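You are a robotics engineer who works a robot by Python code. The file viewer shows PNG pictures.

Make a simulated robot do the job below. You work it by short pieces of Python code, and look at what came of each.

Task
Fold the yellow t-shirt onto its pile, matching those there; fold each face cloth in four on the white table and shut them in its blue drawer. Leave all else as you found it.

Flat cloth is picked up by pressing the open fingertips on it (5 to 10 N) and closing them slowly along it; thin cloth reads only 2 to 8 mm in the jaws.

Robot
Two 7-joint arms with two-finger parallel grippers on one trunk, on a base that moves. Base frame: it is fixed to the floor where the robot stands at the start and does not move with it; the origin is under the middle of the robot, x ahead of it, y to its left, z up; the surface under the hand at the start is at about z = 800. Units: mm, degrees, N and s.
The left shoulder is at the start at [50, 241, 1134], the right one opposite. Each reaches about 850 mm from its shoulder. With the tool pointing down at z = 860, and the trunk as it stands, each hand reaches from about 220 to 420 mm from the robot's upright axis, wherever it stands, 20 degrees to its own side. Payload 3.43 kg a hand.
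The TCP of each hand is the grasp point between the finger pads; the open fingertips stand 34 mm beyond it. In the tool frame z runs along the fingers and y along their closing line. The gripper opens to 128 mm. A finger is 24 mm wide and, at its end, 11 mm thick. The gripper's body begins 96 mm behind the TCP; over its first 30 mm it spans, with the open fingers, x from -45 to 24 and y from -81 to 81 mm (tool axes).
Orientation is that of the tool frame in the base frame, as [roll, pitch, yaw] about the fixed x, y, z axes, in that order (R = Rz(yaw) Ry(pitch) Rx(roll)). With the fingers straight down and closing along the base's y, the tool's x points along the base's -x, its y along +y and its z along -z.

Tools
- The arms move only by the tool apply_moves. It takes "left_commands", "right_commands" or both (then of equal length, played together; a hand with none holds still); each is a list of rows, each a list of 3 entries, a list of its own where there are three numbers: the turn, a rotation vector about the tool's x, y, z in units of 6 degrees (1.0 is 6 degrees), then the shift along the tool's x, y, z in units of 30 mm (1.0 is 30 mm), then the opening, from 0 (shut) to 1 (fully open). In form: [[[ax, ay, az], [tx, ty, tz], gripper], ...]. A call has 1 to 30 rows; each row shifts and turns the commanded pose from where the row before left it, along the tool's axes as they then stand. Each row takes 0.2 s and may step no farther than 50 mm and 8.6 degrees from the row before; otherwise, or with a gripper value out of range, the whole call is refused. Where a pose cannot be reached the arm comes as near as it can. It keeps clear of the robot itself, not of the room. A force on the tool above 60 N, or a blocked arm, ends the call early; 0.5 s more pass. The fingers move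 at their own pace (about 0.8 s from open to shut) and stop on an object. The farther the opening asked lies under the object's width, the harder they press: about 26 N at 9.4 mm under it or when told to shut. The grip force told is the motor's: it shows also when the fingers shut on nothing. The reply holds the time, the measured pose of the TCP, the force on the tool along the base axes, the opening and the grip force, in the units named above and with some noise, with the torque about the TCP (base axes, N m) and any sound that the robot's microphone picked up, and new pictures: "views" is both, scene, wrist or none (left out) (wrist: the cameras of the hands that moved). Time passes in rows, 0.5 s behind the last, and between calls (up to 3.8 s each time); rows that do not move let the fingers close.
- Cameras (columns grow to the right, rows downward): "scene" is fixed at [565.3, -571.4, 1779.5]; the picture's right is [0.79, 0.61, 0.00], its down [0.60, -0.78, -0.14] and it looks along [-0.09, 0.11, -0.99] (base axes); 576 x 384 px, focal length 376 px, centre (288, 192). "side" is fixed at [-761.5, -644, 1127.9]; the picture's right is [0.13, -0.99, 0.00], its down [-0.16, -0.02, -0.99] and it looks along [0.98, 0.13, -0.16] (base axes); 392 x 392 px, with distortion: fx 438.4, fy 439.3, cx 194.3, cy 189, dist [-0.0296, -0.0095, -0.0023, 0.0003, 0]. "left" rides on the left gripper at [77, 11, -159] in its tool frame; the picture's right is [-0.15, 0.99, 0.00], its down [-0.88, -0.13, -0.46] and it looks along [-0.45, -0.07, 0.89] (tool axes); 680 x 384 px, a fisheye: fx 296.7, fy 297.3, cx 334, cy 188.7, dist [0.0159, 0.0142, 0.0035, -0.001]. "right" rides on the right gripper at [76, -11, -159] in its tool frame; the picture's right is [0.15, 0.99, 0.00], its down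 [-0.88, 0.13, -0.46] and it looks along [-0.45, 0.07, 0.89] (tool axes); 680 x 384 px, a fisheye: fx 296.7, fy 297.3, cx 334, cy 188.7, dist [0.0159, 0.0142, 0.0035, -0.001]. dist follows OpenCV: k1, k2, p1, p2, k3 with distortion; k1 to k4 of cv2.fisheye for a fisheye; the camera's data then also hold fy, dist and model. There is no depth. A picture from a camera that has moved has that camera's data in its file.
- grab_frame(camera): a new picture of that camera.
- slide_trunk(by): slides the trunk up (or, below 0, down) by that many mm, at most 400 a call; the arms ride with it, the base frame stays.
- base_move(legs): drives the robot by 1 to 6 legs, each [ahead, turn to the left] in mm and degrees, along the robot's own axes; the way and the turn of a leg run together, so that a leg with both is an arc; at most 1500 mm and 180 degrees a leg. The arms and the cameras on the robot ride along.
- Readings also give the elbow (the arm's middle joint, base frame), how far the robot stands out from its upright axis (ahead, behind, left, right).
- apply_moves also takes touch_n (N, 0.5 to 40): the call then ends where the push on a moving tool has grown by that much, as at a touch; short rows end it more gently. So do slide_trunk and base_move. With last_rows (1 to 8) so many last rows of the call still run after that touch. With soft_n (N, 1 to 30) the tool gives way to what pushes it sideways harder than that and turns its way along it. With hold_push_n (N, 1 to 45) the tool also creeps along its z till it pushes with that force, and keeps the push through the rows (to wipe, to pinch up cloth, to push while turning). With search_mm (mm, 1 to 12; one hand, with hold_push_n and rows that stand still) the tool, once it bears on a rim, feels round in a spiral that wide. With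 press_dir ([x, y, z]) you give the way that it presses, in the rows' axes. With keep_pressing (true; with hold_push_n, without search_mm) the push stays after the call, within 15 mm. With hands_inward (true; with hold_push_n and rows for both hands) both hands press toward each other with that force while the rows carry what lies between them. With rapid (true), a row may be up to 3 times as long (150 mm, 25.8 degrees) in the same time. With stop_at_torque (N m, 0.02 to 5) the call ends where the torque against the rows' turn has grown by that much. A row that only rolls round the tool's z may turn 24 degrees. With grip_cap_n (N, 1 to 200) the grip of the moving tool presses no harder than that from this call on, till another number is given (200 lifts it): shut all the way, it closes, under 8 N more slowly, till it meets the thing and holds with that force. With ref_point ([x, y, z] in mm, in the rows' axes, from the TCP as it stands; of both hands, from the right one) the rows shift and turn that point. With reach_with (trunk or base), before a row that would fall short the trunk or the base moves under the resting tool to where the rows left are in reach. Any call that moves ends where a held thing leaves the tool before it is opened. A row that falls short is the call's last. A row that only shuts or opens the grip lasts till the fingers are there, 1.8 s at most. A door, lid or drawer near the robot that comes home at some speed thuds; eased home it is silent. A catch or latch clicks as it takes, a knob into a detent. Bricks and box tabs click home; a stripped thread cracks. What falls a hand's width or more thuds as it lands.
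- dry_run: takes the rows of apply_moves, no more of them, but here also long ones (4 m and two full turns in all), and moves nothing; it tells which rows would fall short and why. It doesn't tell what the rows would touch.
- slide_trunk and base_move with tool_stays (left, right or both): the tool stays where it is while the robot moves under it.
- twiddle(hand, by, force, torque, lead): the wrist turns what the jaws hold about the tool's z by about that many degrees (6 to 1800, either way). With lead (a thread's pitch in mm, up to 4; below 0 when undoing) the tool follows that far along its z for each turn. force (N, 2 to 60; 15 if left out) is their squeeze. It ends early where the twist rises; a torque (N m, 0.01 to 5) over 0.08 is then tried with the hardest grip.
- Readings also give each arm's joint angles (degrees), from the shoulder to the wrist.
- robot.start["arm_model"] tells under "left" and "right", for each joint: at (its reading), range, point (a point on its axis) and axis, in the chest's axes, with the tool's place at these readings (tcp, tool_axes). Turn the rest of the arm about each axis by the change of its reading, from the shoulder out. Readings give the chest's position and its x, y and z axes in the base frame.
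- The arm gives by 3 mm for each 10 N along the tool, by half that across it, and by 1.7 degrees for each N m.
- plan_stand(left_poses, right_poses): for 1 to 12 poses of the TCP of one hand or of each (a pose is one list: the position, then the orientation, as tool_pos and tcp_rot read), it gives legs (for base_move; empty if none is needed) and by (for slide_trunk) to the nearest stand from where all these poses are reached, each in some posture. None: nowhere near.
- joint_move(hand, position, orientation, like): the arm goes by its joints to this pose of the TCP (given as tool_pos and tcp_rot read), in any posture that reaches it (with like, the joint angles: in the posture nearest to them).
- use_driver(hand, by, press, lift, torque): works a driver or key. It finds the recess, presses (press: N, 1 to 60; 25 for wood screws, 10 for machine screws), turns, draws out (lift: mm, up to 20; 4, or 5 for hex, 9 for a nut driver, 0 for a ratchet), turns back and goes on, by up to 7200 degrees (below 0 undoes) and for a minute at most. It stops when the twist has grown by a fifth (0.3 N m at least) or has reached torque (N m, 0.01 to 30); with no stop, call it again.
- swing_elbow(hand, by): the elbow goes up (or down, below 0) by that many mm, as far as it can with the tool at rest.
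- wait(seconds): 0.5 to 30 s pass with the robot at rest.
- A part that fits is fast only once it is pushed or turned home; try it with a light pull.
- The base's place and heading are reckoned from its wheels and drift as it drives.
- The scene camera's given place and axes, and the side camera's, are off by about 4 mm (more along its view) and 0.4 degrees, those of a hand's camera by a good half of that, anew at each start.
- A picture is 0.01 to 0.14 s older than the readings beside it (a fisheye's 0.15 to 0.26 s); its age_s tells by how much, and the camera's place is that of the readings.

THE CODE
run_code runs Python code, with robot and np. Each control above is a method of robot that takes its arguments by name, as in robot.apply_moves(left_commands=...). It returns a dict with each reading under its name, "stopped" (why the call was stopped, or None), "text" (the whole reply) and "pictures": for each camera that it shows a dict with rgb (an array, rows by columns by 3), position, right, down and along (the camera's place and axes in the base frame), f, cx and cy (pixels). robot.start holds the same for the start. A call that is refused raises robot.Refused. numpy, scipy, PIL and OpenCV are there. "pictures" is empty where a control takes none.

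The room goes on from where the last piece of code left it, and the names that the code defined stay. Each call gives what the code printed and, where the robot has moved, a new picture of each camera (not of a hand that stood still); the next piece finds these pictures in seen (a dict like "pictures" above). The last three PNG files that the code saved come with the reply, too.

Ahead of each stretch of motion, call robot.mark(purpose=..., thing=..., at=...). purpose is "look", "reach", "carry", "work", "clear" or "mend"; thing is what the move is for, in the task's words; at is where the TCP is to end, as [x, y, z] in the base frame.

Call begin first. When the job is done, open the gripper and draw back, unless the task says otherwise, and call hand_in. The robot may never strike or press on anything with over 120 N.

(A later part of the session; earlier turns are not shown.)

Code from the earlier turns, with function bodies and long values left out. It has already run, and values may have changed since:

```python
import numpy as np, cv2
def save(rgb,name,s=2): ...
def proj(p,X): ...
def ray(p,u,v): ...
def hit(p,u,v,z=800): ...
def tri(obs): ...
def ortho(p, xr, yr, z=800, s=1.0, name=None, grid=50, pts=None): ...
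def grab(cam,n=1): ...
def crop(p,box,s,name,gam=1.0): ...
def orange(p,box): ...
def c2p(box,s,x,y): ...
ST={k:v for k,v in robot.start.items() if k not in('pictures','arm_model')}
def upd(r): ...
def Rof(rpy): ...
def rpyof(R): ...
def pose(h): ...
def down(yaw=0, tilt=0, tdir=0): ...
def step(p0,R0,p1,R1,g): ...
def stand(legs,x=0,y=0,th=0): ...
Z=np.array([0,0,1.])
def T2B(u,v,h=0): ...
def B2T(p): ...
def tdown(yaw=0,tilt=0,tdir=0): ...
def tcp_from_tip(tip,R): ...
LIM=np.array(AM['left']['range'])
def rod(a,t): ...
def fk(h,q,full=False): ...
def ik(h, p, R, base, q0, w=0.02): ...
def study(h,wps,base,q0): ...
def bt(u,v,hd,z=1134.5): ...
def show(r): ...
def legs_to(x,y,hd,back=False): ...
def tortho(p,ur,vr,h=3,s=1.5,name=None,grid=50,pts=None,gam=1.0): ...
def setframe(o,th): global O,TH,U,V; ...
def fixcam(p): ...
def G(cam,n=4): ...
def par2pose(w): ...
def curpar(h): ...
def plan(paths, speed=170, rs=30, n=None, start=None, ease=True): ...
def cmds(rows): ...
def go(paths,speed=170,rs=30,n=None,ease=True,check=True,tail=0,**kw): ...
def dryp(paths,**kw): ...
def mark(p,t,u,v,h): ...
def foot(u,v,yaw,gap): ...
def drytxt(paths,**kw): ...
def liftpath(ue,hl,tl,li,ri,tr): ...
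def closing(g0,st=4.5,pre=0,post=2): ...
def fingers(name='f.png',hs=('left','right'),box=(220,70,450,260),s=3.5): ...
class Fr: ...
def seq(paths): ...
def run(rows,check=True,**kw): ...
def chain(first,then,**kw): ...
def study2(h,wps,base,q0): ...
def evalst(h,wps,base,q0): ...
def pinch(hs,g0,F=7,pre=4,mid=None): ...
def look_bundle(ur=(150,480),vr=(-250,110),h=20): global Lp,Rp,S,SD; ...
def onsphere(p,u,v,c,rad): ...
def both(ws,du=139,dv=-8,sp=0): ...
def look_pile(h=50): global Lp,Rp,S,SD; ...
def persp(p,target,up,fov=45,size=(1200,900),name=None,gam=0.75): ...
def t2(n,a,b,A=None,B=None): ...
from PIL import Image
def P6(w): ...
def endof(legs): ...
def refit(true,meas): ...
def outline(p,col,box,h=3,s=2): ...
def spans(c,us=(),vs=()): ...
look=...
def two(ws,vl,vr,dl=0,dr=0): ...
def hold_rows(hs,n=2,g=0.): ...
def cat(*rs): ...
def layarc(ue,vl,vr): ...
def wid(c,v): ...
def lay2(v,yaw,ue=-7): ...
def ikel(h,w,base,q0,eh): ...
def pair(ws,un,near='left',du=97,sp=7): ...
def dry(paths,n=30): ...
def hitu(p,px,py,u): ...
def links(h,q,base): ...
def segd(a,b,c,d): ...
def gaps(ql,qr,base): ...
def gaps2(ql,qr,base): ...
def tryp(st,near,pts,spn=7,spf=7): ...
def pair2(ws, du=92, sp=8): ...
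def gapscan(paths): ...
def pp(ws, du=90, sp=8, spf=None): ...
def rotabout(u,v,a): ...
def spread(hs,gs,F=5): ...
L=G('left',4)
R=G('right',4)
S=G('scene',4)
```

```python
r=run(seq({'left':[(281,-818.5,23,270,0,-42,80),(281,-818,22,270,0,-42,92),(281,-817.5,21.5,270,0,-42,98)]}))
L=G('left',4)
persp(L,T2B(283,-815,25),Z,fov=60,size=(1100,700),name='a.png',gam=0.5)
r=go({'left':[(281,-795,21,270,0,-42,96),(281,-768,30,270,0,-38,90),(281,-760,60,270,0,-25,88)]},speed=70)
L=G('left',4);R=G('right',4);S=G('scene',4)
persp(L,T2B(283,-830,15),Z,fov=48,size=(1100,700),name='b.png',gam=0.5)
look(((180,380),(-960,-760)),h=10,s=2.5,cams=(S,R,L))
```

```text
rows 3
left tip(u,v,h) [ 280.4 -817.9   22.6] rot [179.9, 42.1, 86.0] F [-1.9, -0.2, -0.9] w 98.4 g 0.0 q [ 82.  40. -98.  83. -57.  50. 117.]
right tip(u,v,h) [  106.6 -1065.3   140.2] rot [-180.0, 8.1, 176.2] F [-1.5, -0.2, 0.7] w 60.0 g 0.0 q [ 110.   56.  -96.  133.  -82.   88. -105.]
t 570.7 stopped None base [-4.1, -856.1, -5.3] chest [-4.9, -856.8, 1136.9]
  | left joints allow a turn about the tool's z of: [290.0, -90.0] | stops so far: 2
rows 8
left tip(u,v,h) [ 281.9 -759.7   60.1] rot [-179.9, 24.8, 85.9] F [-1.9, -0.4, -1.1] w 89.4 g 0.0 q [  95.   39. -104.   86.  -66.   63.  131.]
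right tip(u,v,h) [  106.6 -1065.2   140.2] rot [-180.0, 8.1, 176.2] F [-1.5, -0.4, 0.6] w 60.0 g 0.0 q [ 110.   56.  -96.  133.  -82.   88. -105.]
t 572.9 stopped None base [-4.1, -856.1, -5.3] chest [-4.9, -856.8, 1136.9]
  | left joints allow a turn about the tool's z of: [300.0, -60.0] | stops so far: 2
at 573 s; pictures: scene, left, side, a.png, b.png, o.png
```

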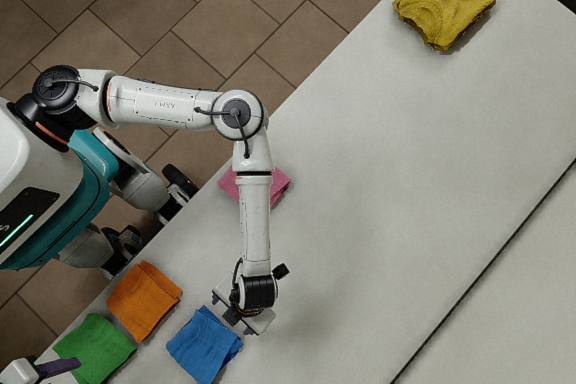

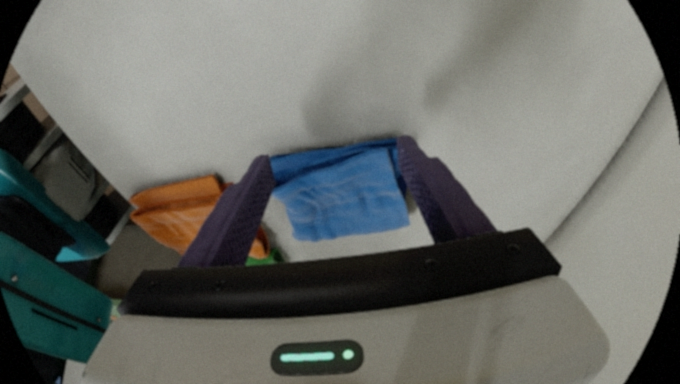

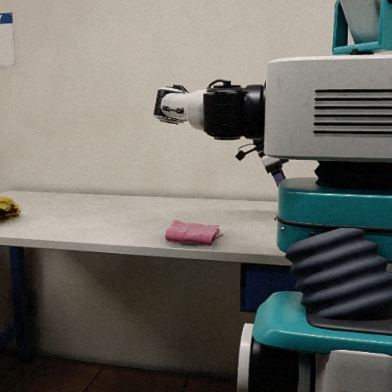

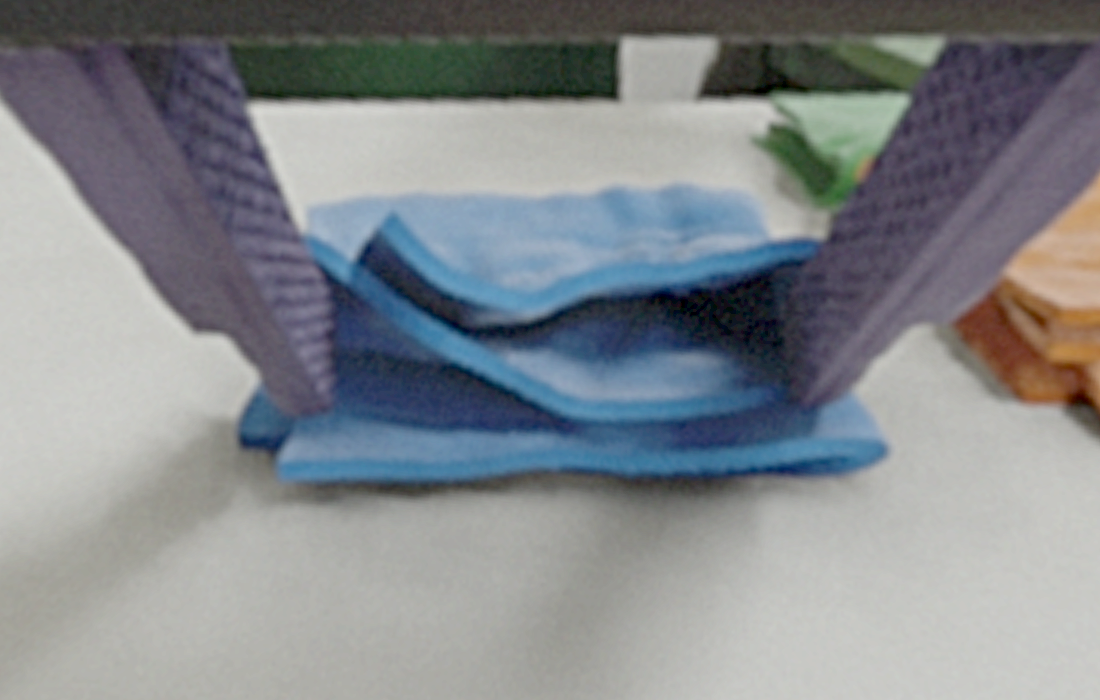

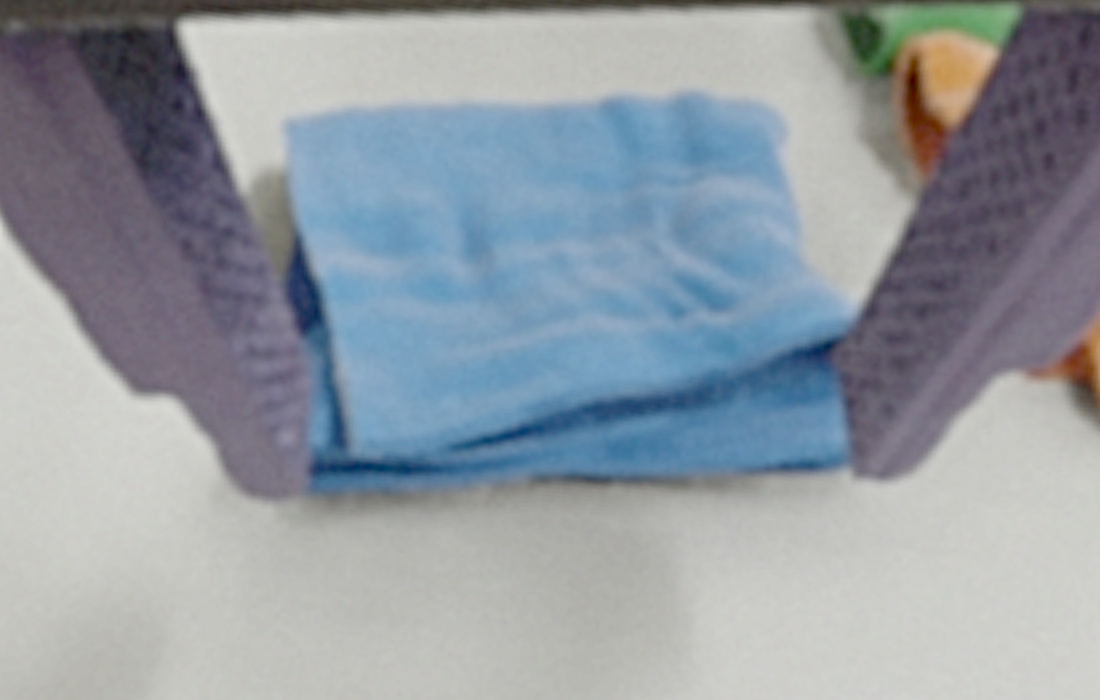

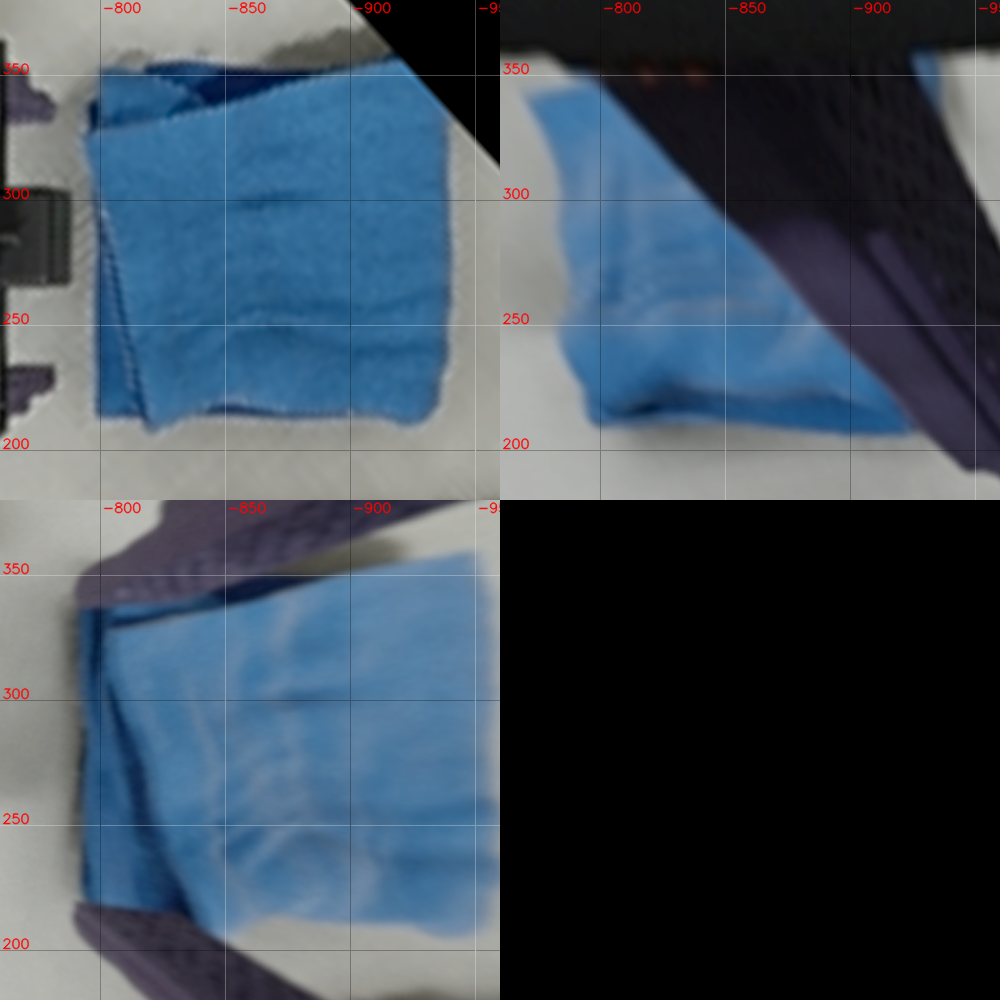

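```python
R=G('right',8);S=G('scene',8)
look(((-20,220),(-1200,-780)),h=12,s=1.5,cams=(S,R))
tortho(R,(-10,200),(-1190,-950),10,4.5,'a.png',25,gam=0.7)
b=bt(*endof([]))
study2('left',[(283,-884,14,180,0,0),(293,-790,14,215,0,0),(280,-700,14,262,0,0),(160,-690,14,270,0,0),(47,-690,14,270,0,0),(20,-690,80,270,15,0)],b,ST['left_joint angles'])
study2('right',[(92,-1045,14,0,0,0),(92,-1085,14,-45,0,0),(47,-1085,14,-90,0,0),(30,-1085,80,-90,0,0)],b,ST['right_joint angles'])
b2=bt(-510,-859,-1.3)
study2('left',[(-3,-690,7,270,60,0),(-50,-730,30,270,45,0),(-125,-740,-135,270,35,0)],b2,ST['left_joint angles'])
study2('right',[(-3,-1085,7,-90,60,0),(-50,-1050,30,-90,45,0),(-125,-1040,-135,-90,35,0)],b2,ST['right_joint angles'])
print(LIM)
```

```text
left (283, -884, 14, 180, 0, 0) err 0 [  94.    1. -108.   62.  -78.   76.   60.] elbow [ 121. -640.  351.] wrist [ 283. -884.  284.]
left (293, -790, 14, 215, 0, 0) err 0 [  97.   15. -112.   73.  -77.   73.   91.] elbow [ 115. -562.  365.] wrist [ 293. -790.  284.]
left (280, -700, 14, 262, 0, 0) err 0 [ 102.   29. -117.   85.  -77.   70.  134.] elbow [  89. -489.  382.] wrist [ 280. -700.  284.]
left (160, -690, 14, 270, 0, 0) err 0 [ 109.   40. -122.  115.  -85.   66.  161.] elbow [  52. -436.  404.] wrist [ 160. -690.  284.]
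left (47, -690, 14, 270, 0, 0) err 17 [ 132.   30. -147.  136.  -80.   43.  172.] elbow [  29. -476.  504.] wrist [  64. -684.  290.]
left (20, -690, 80, 270, 15, 0) err 58 [ 161.    3. -147.  144.  -55.   26.  172.] elbow [ -73. -615.  623.] wrist [   5. -734.  358.]
right (92, -1045, 14, 0, 0, 0) err 0 [  95.   49. -106.  129.  -96.   78. -102.] elbow [   13. -1328.   347.] wrist [   92. -1045.   284.]
right (92, -1085, 14, -45, 0, 0) err 0 [  94.   58. -106.  130.  -96.   79.  -64.] elbow [  -22. -1357.   343.] wrist [   92. -1085.   284.]
right (47, -1085, 14, -90, 0, 0) err 0 [  93.   61. -105.  139.  -99.   81.  -13.] elbow [  -40. -1368.   337.] wrist [   47. -1085.   284.]
right (30, -1085, 80, -90, 0, 0) err 0 [102.  64. -98. 143. -85.  87. -12.] elbow [  -52. -1374.   363.] wrist [   30. -1085.   350.]
left (-3, -690, 7, 270, 60, 0) err 71 [  59.   53.  -84.  129. -164.   77.  172.] elbow [-273. -389.  231.] wrist [-191. -678.  210.]
left (-50, -730, 30, 270, 45, 0) err 8 [  51.   42.  -77.  136. -164.   96.  172.] elbow [-257. -431.  185.] wrist [-235. -728.  228.]
left (-125, -740, -135, 270, 35, 0) err 46 [  39.   40.  -83.  122. -164.   83.  172.] elbow [-292. -437.  142.] wrist [-236. -732.  115.]
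right (-3, -1085, 7, -90, 60, 0) err 51 [ 107.   27. -147.  128. -164.   76.   45.] elbow [ -194. -1237.   401.] wrist [ -216. -1039.   175.]
right (-50, -1050, 30, -90, 45, 0) err 0 [ 104.   43. -134.  138. -157.   72.   26.] elbow [ -236. -1305.   379.] wrist [ -241. -1050.   221.]
right (-125, -1040, -135, -90, 35, 0) err 14 [  88.   23. -147.  125. -164.   70.   46.] elbow [ -180. -1220.   305.] wrist [ -272. -1028.    93.]
[[ -66.  170.]
 [ -23.  147.]
 [-147.  147.]
 [   2.  144.]
 [-164.  164.]
 [-115.  115.]
 [-172.  172.]]
at 573 s; pictures: o.png, a.png
```

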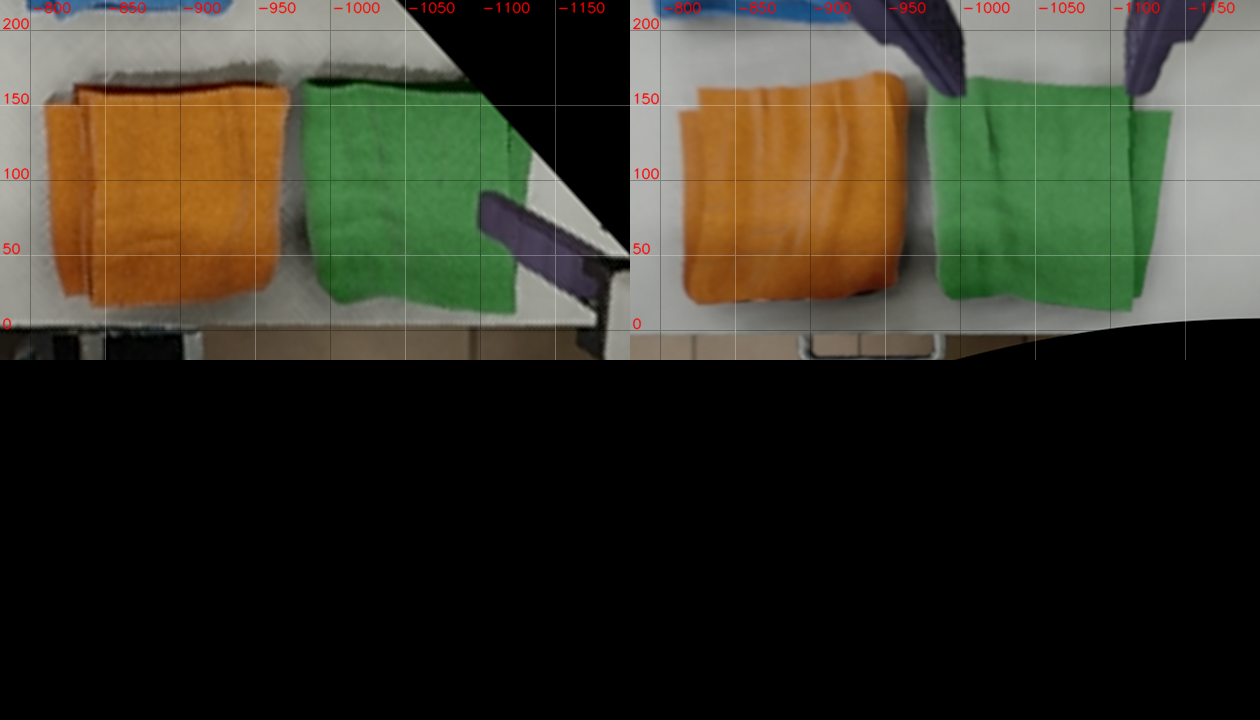

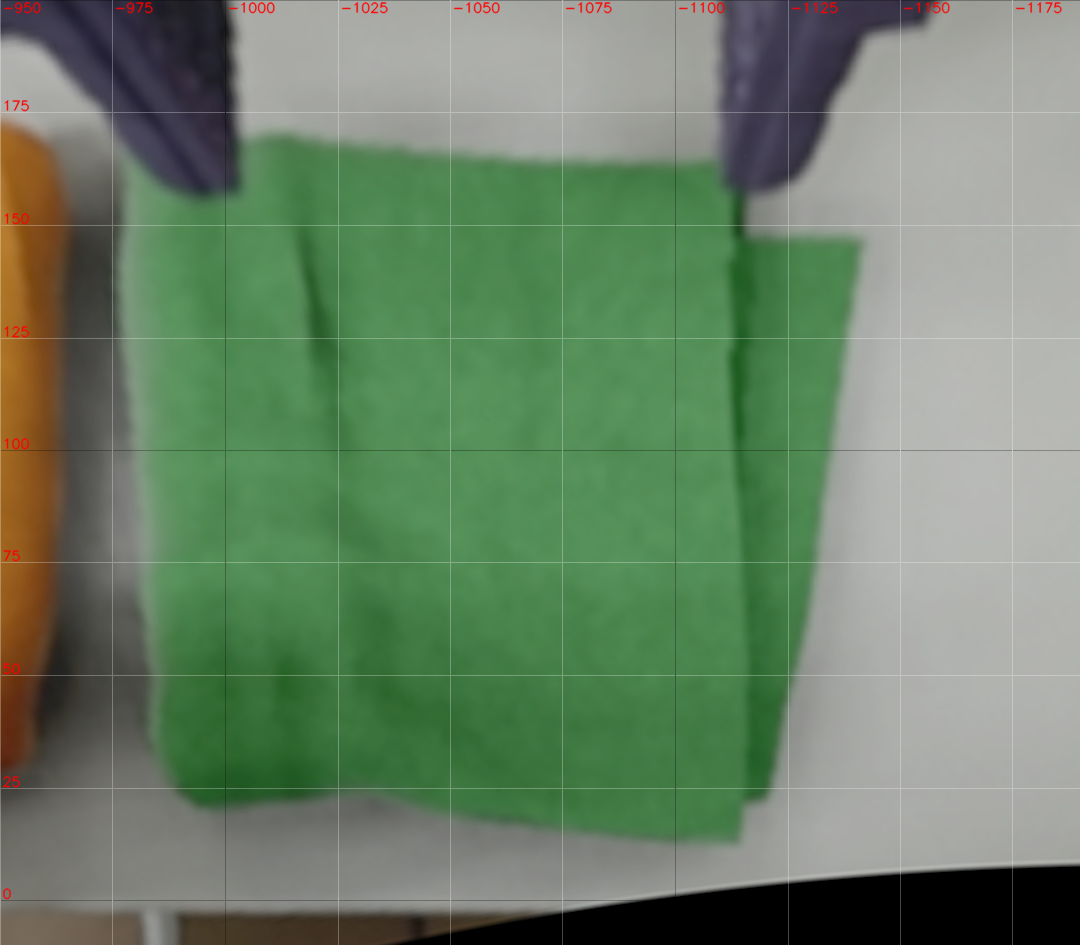

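```python
def W(u,v,h,az,t,cam,g=0):   # jaws close in the upright plane of the tool; cam=+1: yaw az+90
    return (u,v,h,az+90*cam,t*np.cos(np.radians(az)),t*np.sin(np.radians(az)),g)
def pathm(h,wps,base,q0,n=4):
    q=np.array(q0,float); out=[]; w=np.array(wps,float)[:,:6]
    for i in range(len(w)):
        em=0;mm=99
        for s in (np.linspace(0,1,n+1)[1:] if i else [1]):
            x=w[i] if i==0 else w[i-1]+(w[i]-w[i-1])*s
            q,e=ik(h,*par2pose(x),base,q); em=max(em,e); mm=min(mm,np.min(np.minimum(q-LIM[:,0],LIM[:,1]-q)))
        out.append('%3.0f/%2.0f'%(em,mm))
    return ' '.join(out),np.round(q)
b=bt(*endof([]))
print(pathm('left',[(282,-760,60,270,0,-25),(283,-865,60,90,0,0),(283,-865,14,90,0,0),(292,-780,14,130,0,0),(270,-695,14,176,0,0),(160,-690,14,180,0,0),(27,-690,14,180,-10,0),(27,-690,60,180,-10,0)],b,ST['left_joint angles']))
qR=np.array([95,49,-106,129,-96,78,-20.])
for bu in(-510,-570,-630):
  for dz in(0,-120):
    b2=bt(bu,-859,-1.3,1134.5+dz)
    for az in(0,25,45):
        wps=[W(40,-1085,60,az,15,-1),W(-40,-1095,-15,az,55,-1),W(-3,-1085,7,az,55,-1),W(-50,-1050,30,az,45,-1),W(-120,-1030,-135,az,33,-1)]
        print(bu,dz,az,*pathm('right',wps,b2,qR,3))
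```

```text
('  0/41   0/29   0/28   0/32   0/38   0/29   0/10   0/ 9', array([ 105.,   50., -108.,  135.,  -78.,   80.,   82.]))
-510 0 0   0/42  51/ 0  45/ 0  17/ 0   2/ 0 [  88.   23. -147.  124. -164.   67.   46.]
-510 0 25   0/45   0/ 0   0/10   0/ 9   0/ 2 [  -3.   43.  -37.  124. -162.   61.  -65.]
-510 0 45   0/45   0/30   0/31   0/18   0/17 [  45.   63.  -91.  119. -147.   36.  -60.]
-510 -120 0   0/29   9/ 0   0/ 0   0/ 1   1/ 0 [  89.   44. -122.  140. -150.   79.   19.]
-510 -120 25   0/31   0/ 5   0/ 7   0/ 4   0/ 2 [  75.   64. -106.  140. -148.   60.  -24.]
-510 -120 45   0/30   0/19   0/21   0/14   0/ 9 [  75.   71. -103.  134. -130.   45.  -60.]
-570 0 0   0/43  39/ 0  34/ 0   6/ 0   0/ 4 [  79.   35. -129.  115. -160.   63.   23.]
-570 0 25   0/45   0/ 4   0/11   0/20   0/ 9 [  25.   50.  -62.  114. -155.   55.  -51.]
-570 0 45   0/43   0/40   0/42   0/31   0/30 [  52.   57.  -91.  109. -134.   35.  -70.]
-570 -120 0   0/31   0/ 5   0/ 7   0/13   0/12 [  83.   46. -111.  130. -145.   75.    6.]
-570 -120 25   0/31   0/17   0/19   0/16   0/14 [  75.   59. -100.  129. -139.   56.  -32.]
-570 -120 45   0/30   0/31   0/33   0/27   0/21 [  75.   64.  -98.  123. -119.   44.  -69.]
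-630 0 0   0/43  27/ 0  21/ 0   0/ 3   0/11 [  82.   31. -128.  104. -153.   54.   17.]
-630 0 25   0/43   0/15   0/18   0/26   0/18 [  48.   48.  -82.  103. -146.   47.  -46.]
-630 0 45   0/40   0/35   0/36   0/45   0/44 [  57.   50.  -91.   96. -120.   34.  -82.]
-630 -120 0   0/31   0/ 9   0/11   0/22   0/25 [  84.   43. -108.  118. -139.   69.   -2.]
-630 -120 25   0/31   0/30   0/32   0/30   0/26 [  75.   54.  -96.  117. -131.   54.  -41.]
-630 -120 45   0/28   0/44   0/47   0/41   0/34 [  75.   57.  -95.  110. -110.   44.  -78.]
at 573 s; pictures: none, as the robot has not moved
```

```python
qR=np.array([80,50,-100,120,-96,70,-30.])
def layv(u,vend):  # right hand, tips point to +v
    return [W(u,vend+150,10,80,35,-1),W(u,vend+110,-50,90,40,-1),W(u,vend+50,-100,90,32,-1),W(u,vend,-128,90,18,-1)]
def layu(uend,v,t): return [W(uend+90,v,10,0,35,-1),W(uend+80,v,-50,0,40,-1),W(uend+40,v,-100,0,32,-1),W(uend,v,-130,0,t,-1)]
for bu,dz in((-530,0),(-530,-100),(-580,0),(-580,-100),(-580,-180)):
    b2=bt(bu,-859,-1.3,1134.5+dz); print('---',bu,dz)
    for nm,v,az in(('green',-1085,20),('orange',-890,45)):
        print(nm,*pathm('right',[W(-60,v-20,60,az,30,-1),W(-40,v-15,-15,az,55,-1),W(-3,v,7,az,55,-1),W(-70,v,40,az+10,40,-1)],b2,qR,2))
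    print('v back ',*pathm('right',layv(-75,-1070),b2,qR,2)); print('v front',*pathm('right',layv(-210,-1070),b2,qR,2))
    print('u back ',*pathm('right',layu(-115,-1010,30),b2,qR,2)); print('u front',*pathm('right',layu(-255,-1010,12),b2,qR,2))
```

```text
--- -530 0
green   0/16   0/ 0   0/ 8   0/13 [  13.   61.  -22.  131. -127.   64.  -73.]
orange   0/25   0/ 7   0/13   0/23 [  61.   45.  -74.  121. -123.   57.  -71.]
v back    0/38   0/20   0/18   0/23 [  65.   49.  -92.   89.  -91.   58. -145.]
v front   0/ 9   0/15   0/24   0/26 [  71.   64. -111.  118. -106.   46. -125.]
u back    0/23   0/ 6   0/ 9   0/ 7 [  79.   32. -129.  119. -157.   67.   24.]
u front  10/ 0   1/ 0   0/ 0   0/ 8 [  78.   34. -129.  133. -144.   71.   24.]
--- -530 -100
green   0/17   0/ 7   0/11   0/10 [  83.   79.  -79.  134. -107.   57.  -61.]
orange   0/26   0/17   0/20   0/20 [  89.   47.  -86.  124. -105.   56.  -65.]
v back    0/34   0/30   0/26   0/30 [  73.   54.  -87.   99.  -88.   69. -140.]
v front   0/ 5   0/ 8   0/14   0/15 [  75.   71.  -96.  129.  -97.   62. -125.]
u back    0/19   0/16   0/15   0/12 [  77.   43. -107.  132. -145.   81.    8.]
u front  31/ 0  40/ 0  38/ 0  22/ 0 [ 113.   21. -140.  144. -124.   55.   38.]
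--- -580 0
green   0/27   0/ 0   0/ 7   0/23 [  39.   65.  -48.  121. -123.   57.  -70.]
orange   0/37   0/15   0/20   0/34 [  75.   42.  -88.  110. -114.   47.  -74.]
v back    0/47   0/15   0/12   0/16 [  61.   41.  -81.   75.  -92.   65. -152.]
v front   0/19   0/25   0/27   0/34 [  69.   59. -104.  109.  -99.   50. -133.]
u back    0/27   0/11   0/14   0/13 [  78.   33. -123.  111. -151.   62.   15.]
u front   0/ 6   0/ 0   0/ 1   0/14 [  82.   34. -127.  126. -136.   65.   17.]
--- -580 -100
green   0/28   0/14   0/18   0/20 [  86.   71.  -83.  124. -105.   56.  -65.]
orange   0/37   0/27   0/31   0/32 [  88.   43.  -85.  112. -100.   55.  -74.]
v back    0/47   0/25   0/21   0/24 [  73.   47.  -84.   85.  -86.   72. -146.]
v front   0/15   0/18   0/24   0/25 [  74.   65.  -92.  119.  -92.   64. -130.]
u back    0/30   0/24   0/26   0/21 [  78.   41. -104.  123. -141.   75.    1.]
u front   0/ 2   4/ 0   3/ 0   0/ 3 [  89.   41. -114.  137. -121.   76.   10.]
--- -580 -180
green   0/33   0/15   0/18   0/22 [ 99.  70. -81. 121. -94.  65. -67.]
orange   0/39   0/24   0/29   0/33 [ 95.  41. -78. 110. -91.  64. -75.]
v back    0/41   0/31   0/27   0/28 [  79.   48.  -79.   89.  -83.   81. -142.]
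v front   0/17   0/18   0/22   0/22 [  78.   67.  -81.  122.  -84.   76. -128.]
u back    0/32   0/24   0/22   0/16 [  90.   43. -100.  128. -127.   80.   -1.]
u front   0/ 4  16/ 0  21/ 0   5/ 0 [ 123.   34. -128.  141.  -99.   60.   12.]
at 573 s; pictures: none, as the robot has not moved
```

```python
mark('reach','blue and green face cloths',283,-868,18)
P={'left':[(283,-790,85,225,0,-14,80),(283,-850,85,150,0,-3,72),(283,-868,60,95,0,0,70),(283,-868,19,90,0,0,70)],
   'right':[(103,-1058,125,0,6,0,56),(97,-1047,95,0,3,0,52),(92,-1040,60,0,0,0,50),(92,-1040,19,0,0,0,50)]}
print(gapscan(P))
r=go(P,speed=130,rs=41)
L=G('left',3);R=G('right',3);S=G('scene',3)
look(((-20,380),(-1200,-760)),h=14,s=1.4,cams=(S,L,R))
```

```text
(257, 34)
rows 29
left tip(u,v,h) [ 282.3 -868.4   19.3] rot [179.9, 0.0, -94.2] F [0.1, 0.5, 2.0] w 70.5 g 0.0 q [  90.    5. -101.   65.  -85.   80.  -29.]
right tip(u,v,h) [   91.8 -1039.8    19. ] rot [-179.8, -0.2, 175.6] F [-1.1, 0.5, 2.3] w 50.1 g 0.1 q [  95.   48. -106.  128.  -95.   78. -101.]
t 579.3 stopped None base [-4.1, -856.1, -5.3] chest [-5.0, -856.8, 1138.7]
  | left joints allow a turn about the tool's z of: [140.0, -200.0] | right joints allow a turn about the tool's z of: [270.0, -70.0] | stops so far: 2
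at 579 s; pictures: scene, right, left, side, o.png
```

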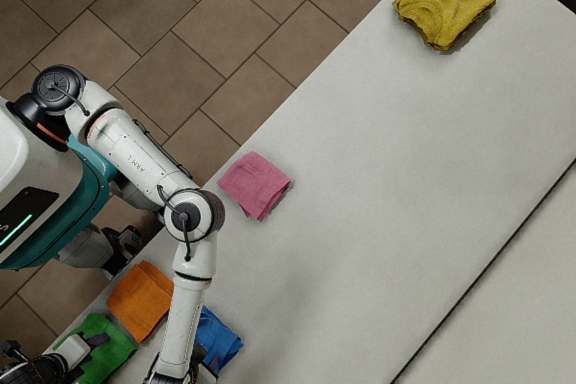

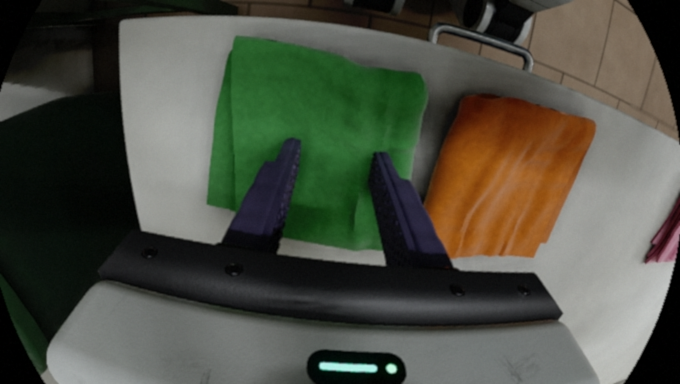

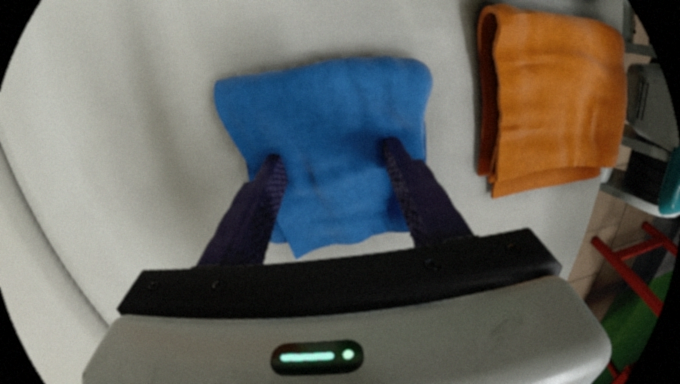

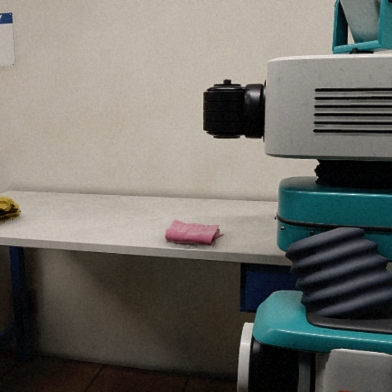

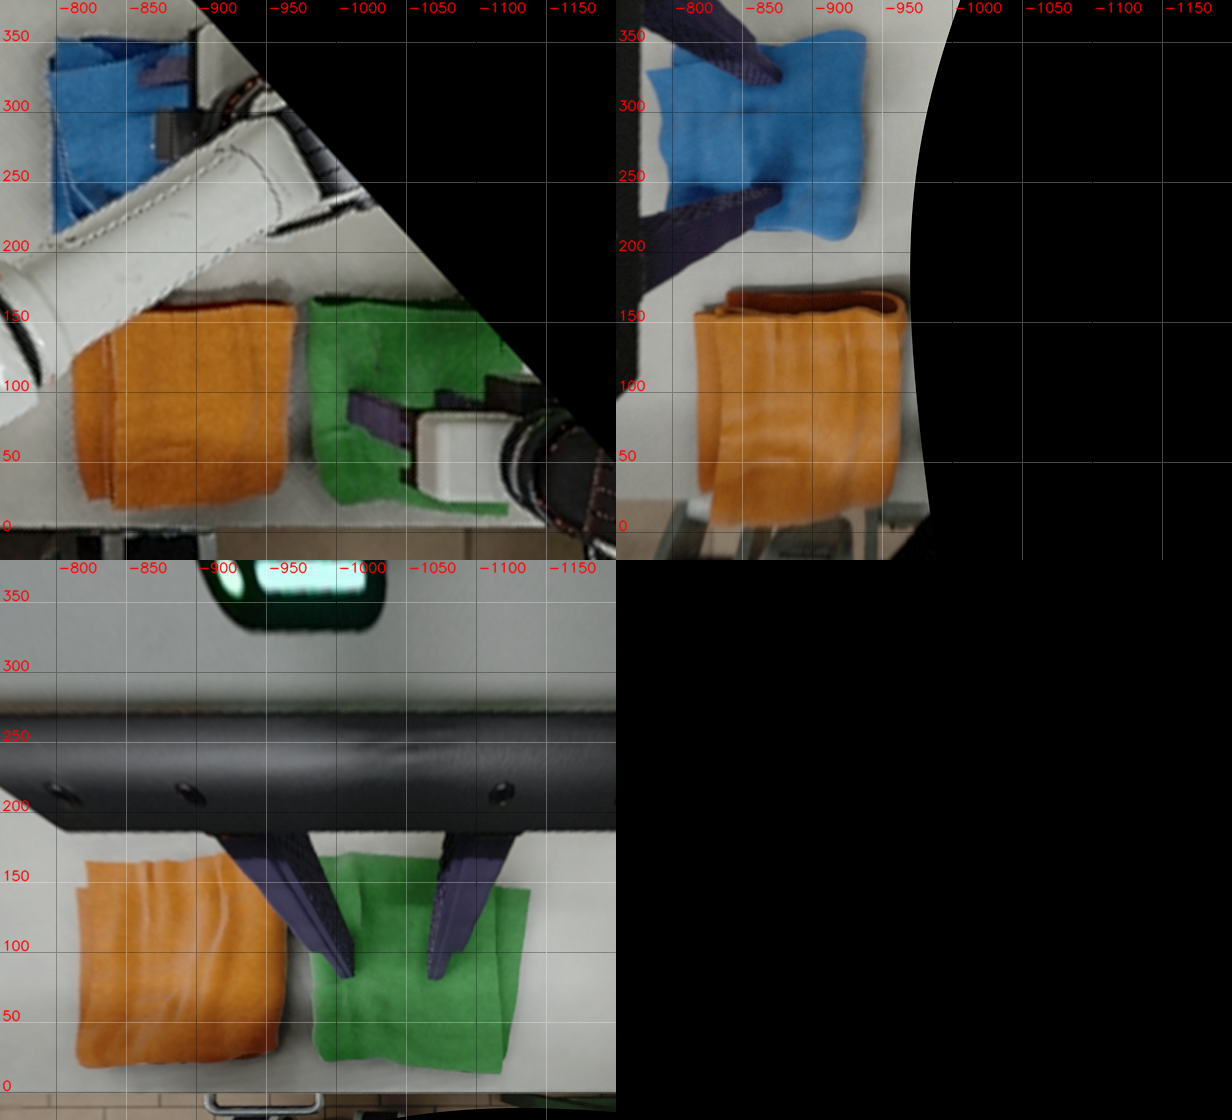

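```python
mark('carry','blue and green face cloths',31,-690,14)
r=spread(['left','right'],{'left':[70]*3,'right':[50]*3},F=5)
hl=curpar('left')[2];hr=curpar('right')[2];print(hl,hr)
P={'left':[(293,-785,hl,128,0,0,70),(272,-698,hl,174,0,0,70),(170,-690,hl,180,-3,0,70),(85,-690,hl,180,-8,0,70),(31,-690,hl,180,-11,0,70)],
   'right':[(94,-1078,hr,-6,0,0,50),(94,-1090,hr,-35,0,0,50),(88,-1096,hr,-68,0,0,50),(68,-1097,hr,-87,0,0,50),(46,-1097,hr,-90,0,0,50)]}
rows,_=plan(P,speed=105,rs=36)
r=run(rows,hold_push_n=5)
L=G('left',3);R=G('right',3);S=G('scene',3)
look(((-80,200),(-1230,-590)),h=8,s=1.1,cams=(S,L,R))
```

```text
left tip(u,v,h) [ 282.3 -868.4   17.4] rot [180.0, 0.0, -94.2] F [0.3, 0.5, 3.0] w 70.2 g 0.1 q [  90.    5. -101.   65.  -85.   80.  -29.]
right tip(u,v,h) [   92.1 -1040.1    17.5] rot [-179.9, -0.2, 175.7] F [-1.6, 0.3, 3.6] w 50.1 g 0.1 q [  95.   48. -106.  128.  -95.   78. -101.]
t 580.4 stopped None base [-4.1, -856.1, -5.3] chest [-5.1, -856.7, 1138.7]
  | left joints allow a turn about the tool's z of: [140.0, -200.0] | right joints allow a turn about the tool's z of: [270.0, -70.0] | stops so far: 2
17.399999999999977 17.500258924267882
rows 27
left tip(u,v,h) [  31.4 -690.2   20.7] rot [179.8, 10.9, -4.3] F [0.7, -0.2, 1.5] w 70.5 g 0.0 q [  92.   50. -104.  132.  -86.   81.   81.]
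right tip(u,v,h) [   47.5 -1097.6    14.5] rot [179.7, 0.0, 85.9] F [2.2, -1.6, 4.5] w 50.1 g 0.0 q [  89.   64. -102.  139. -101.   82.  -16.]
t 586.2 stopped None base [-4.1, -856.1, -5.3] chest [-4.9, -856.7, 1138.7]
  | left joints allow a turn about the tool's z of: [250.0, -90.0] | right joints allow a turn about the tool's z of: [190.0, -150.0] | stops so far: 2
at 587 s; pictures: scene, right, left, side, o.png
```

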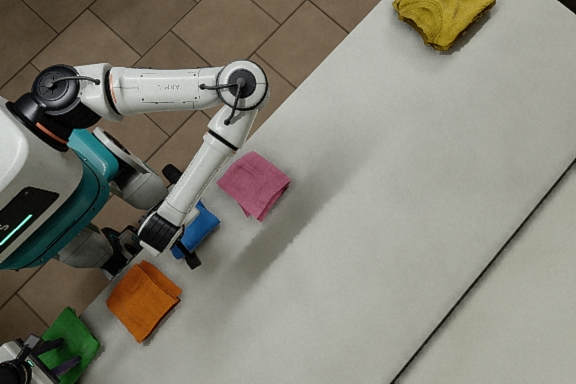

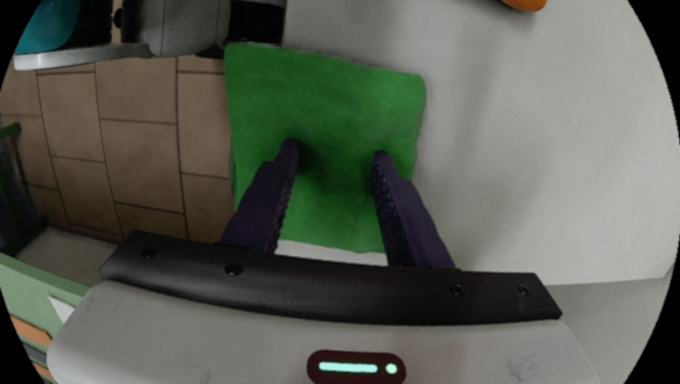

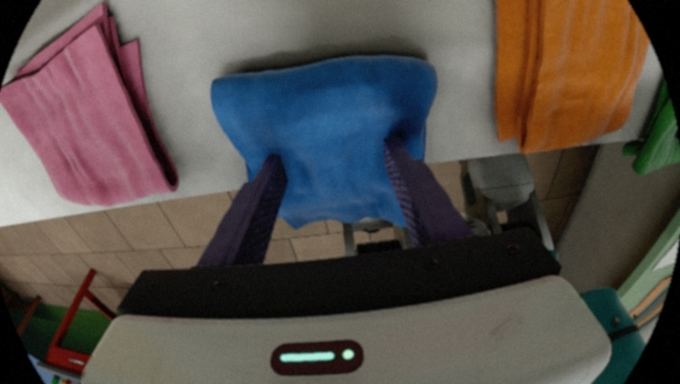

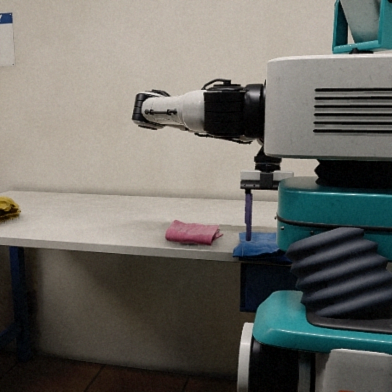

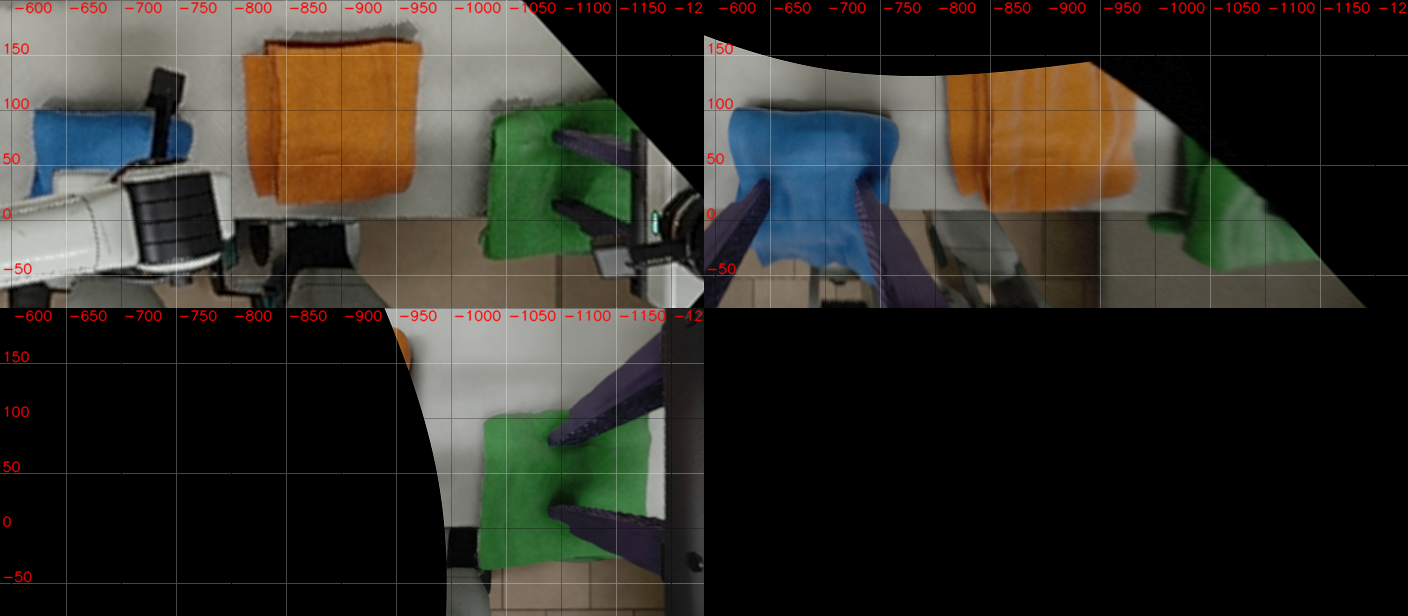

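```python
L=G('left',8);R=G('right',8);S=G('scene',8);D=G('side',8)
a=persp(D,T2B(0,-660,-10),Z,fov=14,size=(900,600),gam=0.5)['rgb']
c=persp(L,T2B(-10,-1040,0),Z,fov=22,size=(900,600),gam=0.5)['rgb']
Image.fromarray(np.vstack([a,c])).save('a.png')
look(((-10,210),(-620,-390)),h=12,s=2.8,cams=(S,L))
tortho(S,(-10,200),(-1010,-780),12,4,'b.png',25,gam=0.7);
```

```text
at 587 s; pictures: a.png, o.png, b.png
```

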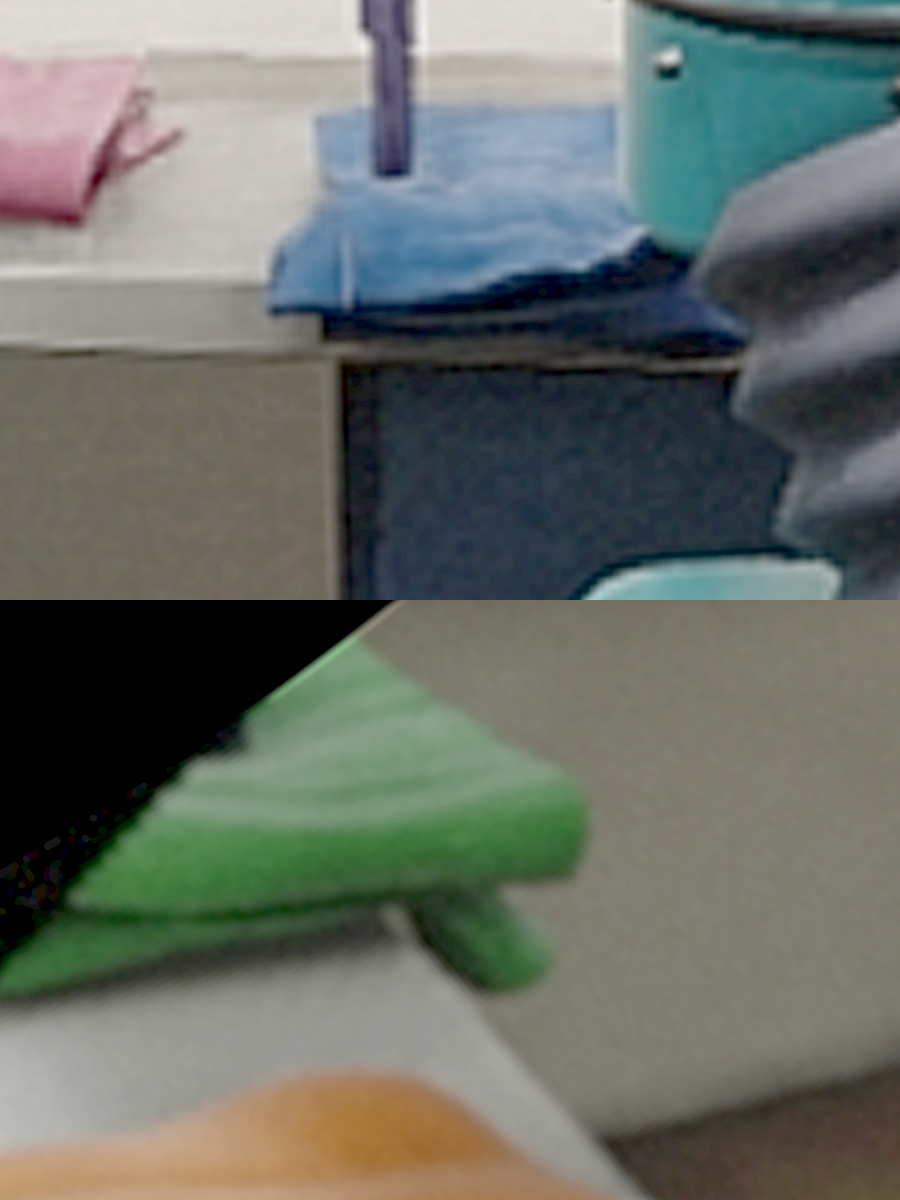

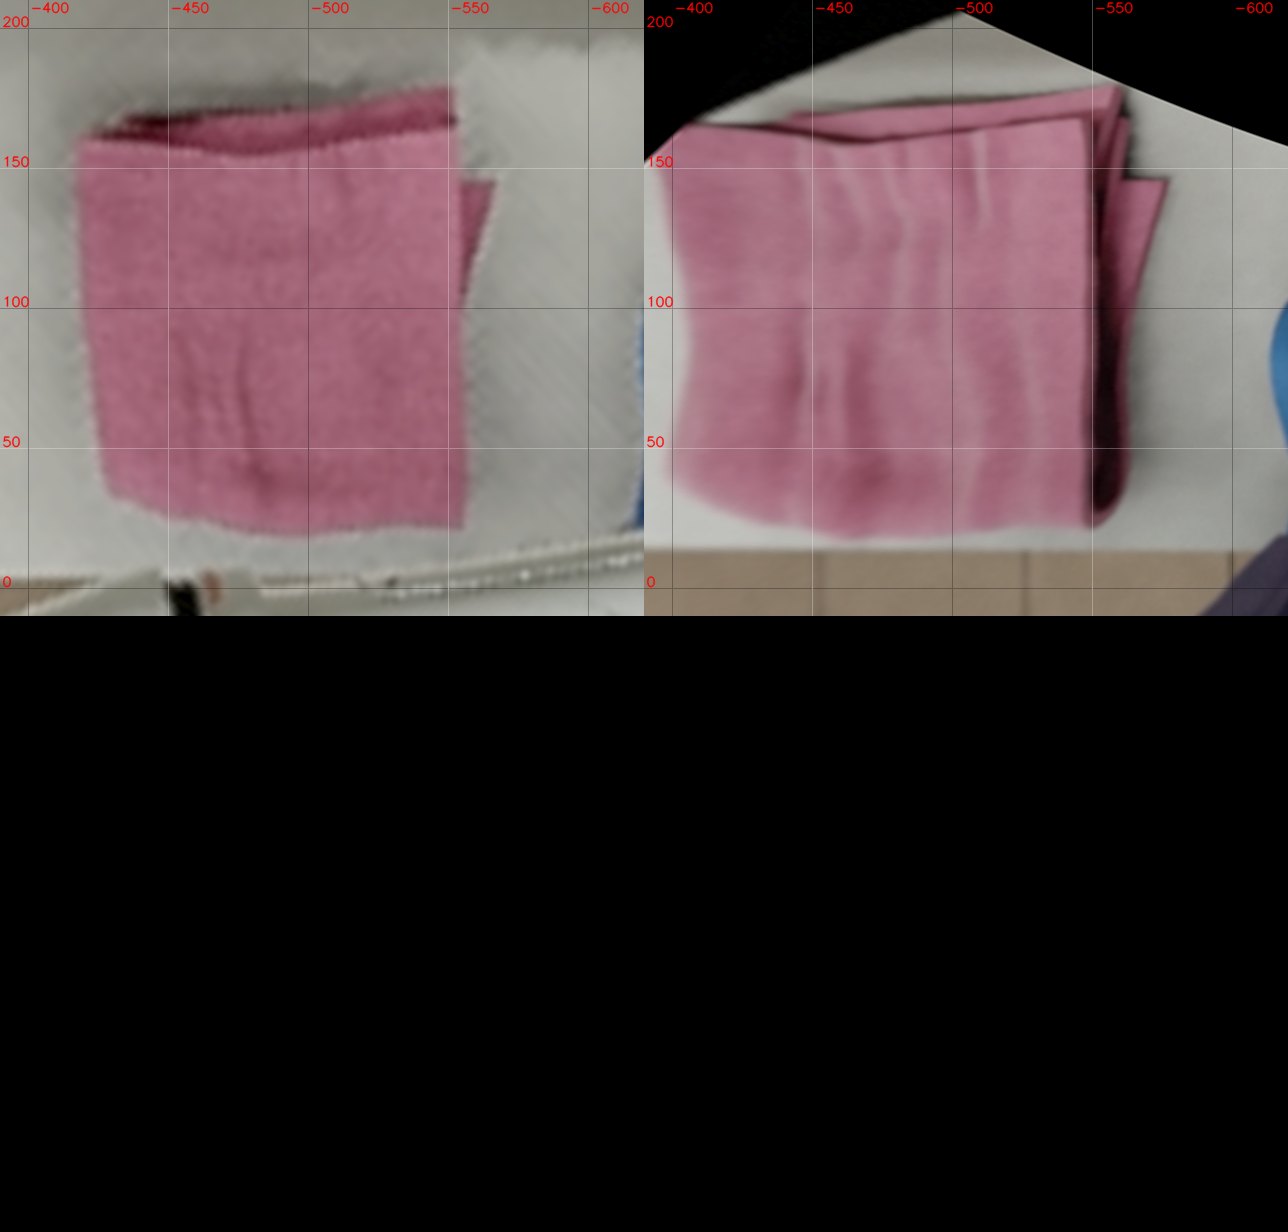

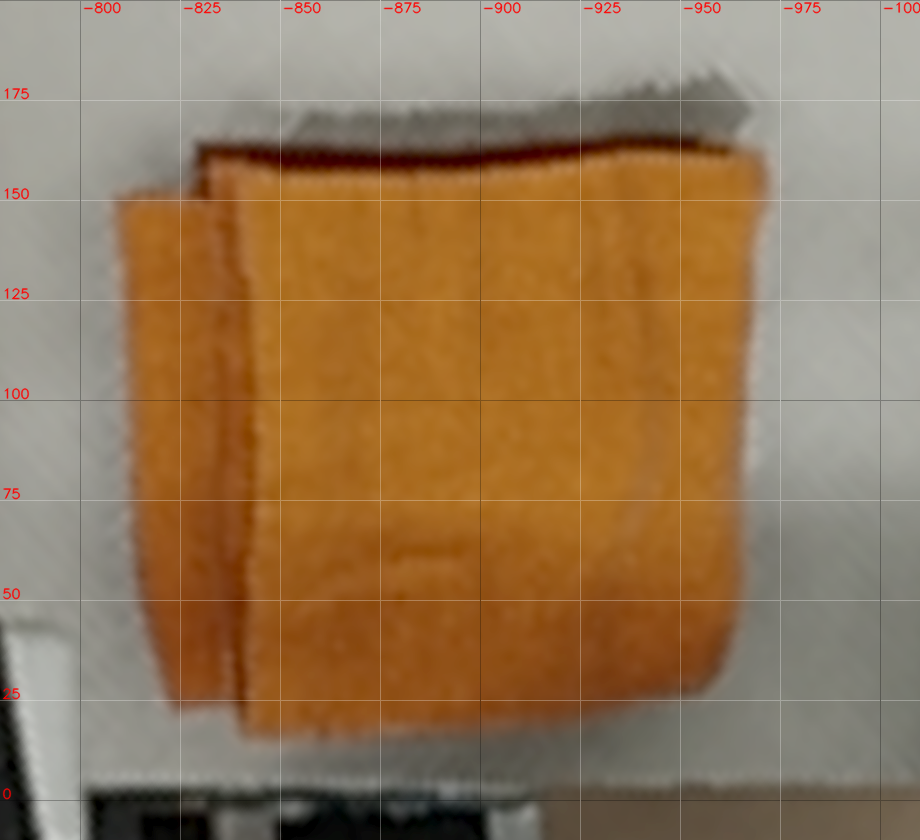

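```python
mark('reach','pink and orange face cloths',97,-478,18)
P={'left':[(36,-690,62,180,-9,0,68),(70,-585,80,180,-4,0,54),(96,-484,62,180,0,0,46),(97,-478,18,180,0,0,46)],
   'right':[(50,-1095,62,-90,0,0,52),(72,-1000,80,-90,0,0,62),(91,-901,62,-90,0,0,68),(92,-895,18,-90,0,0,68)]}
r=go(P,speed=140)
if r:
  L=G('left',3);R=G('right',3);S=G('scene',3)
  look(((-80,200),(-1200,-380)),h=12,s=0.9,cams=(S,L,R))
```

```text
rows 14
left tip(u,v,h) [  96.4 -477.5   17.9] rot [-179.9, 0.3, -3.9] F [-1.0, 0.7, 2.7] w 46.5 g 0.0 q [  92.   87. -102.  124.  -95.   82.   38.]
right tip(u,v,h) [  89.7 -894.7   16.8] rot [-179.8, 0.0, 85.9] F [-2.1, -1.0, 3.4] w 68.1 g 0.4 q [ 89.  19. -99. 115. -94.  82.   5.]
t 589.8 stopped None base [-4.1, -856.1, -5.3] chest [-5.1, -856.9, 1137.0]
  | left joints allow a turn about the tool's z of: [210.0, -130.0] | right joints allow a turn about the tool's z of: [170.0, -170.0] | stops so far: 2
at 590 s; pictures: scene, right, left, side, o.png
```

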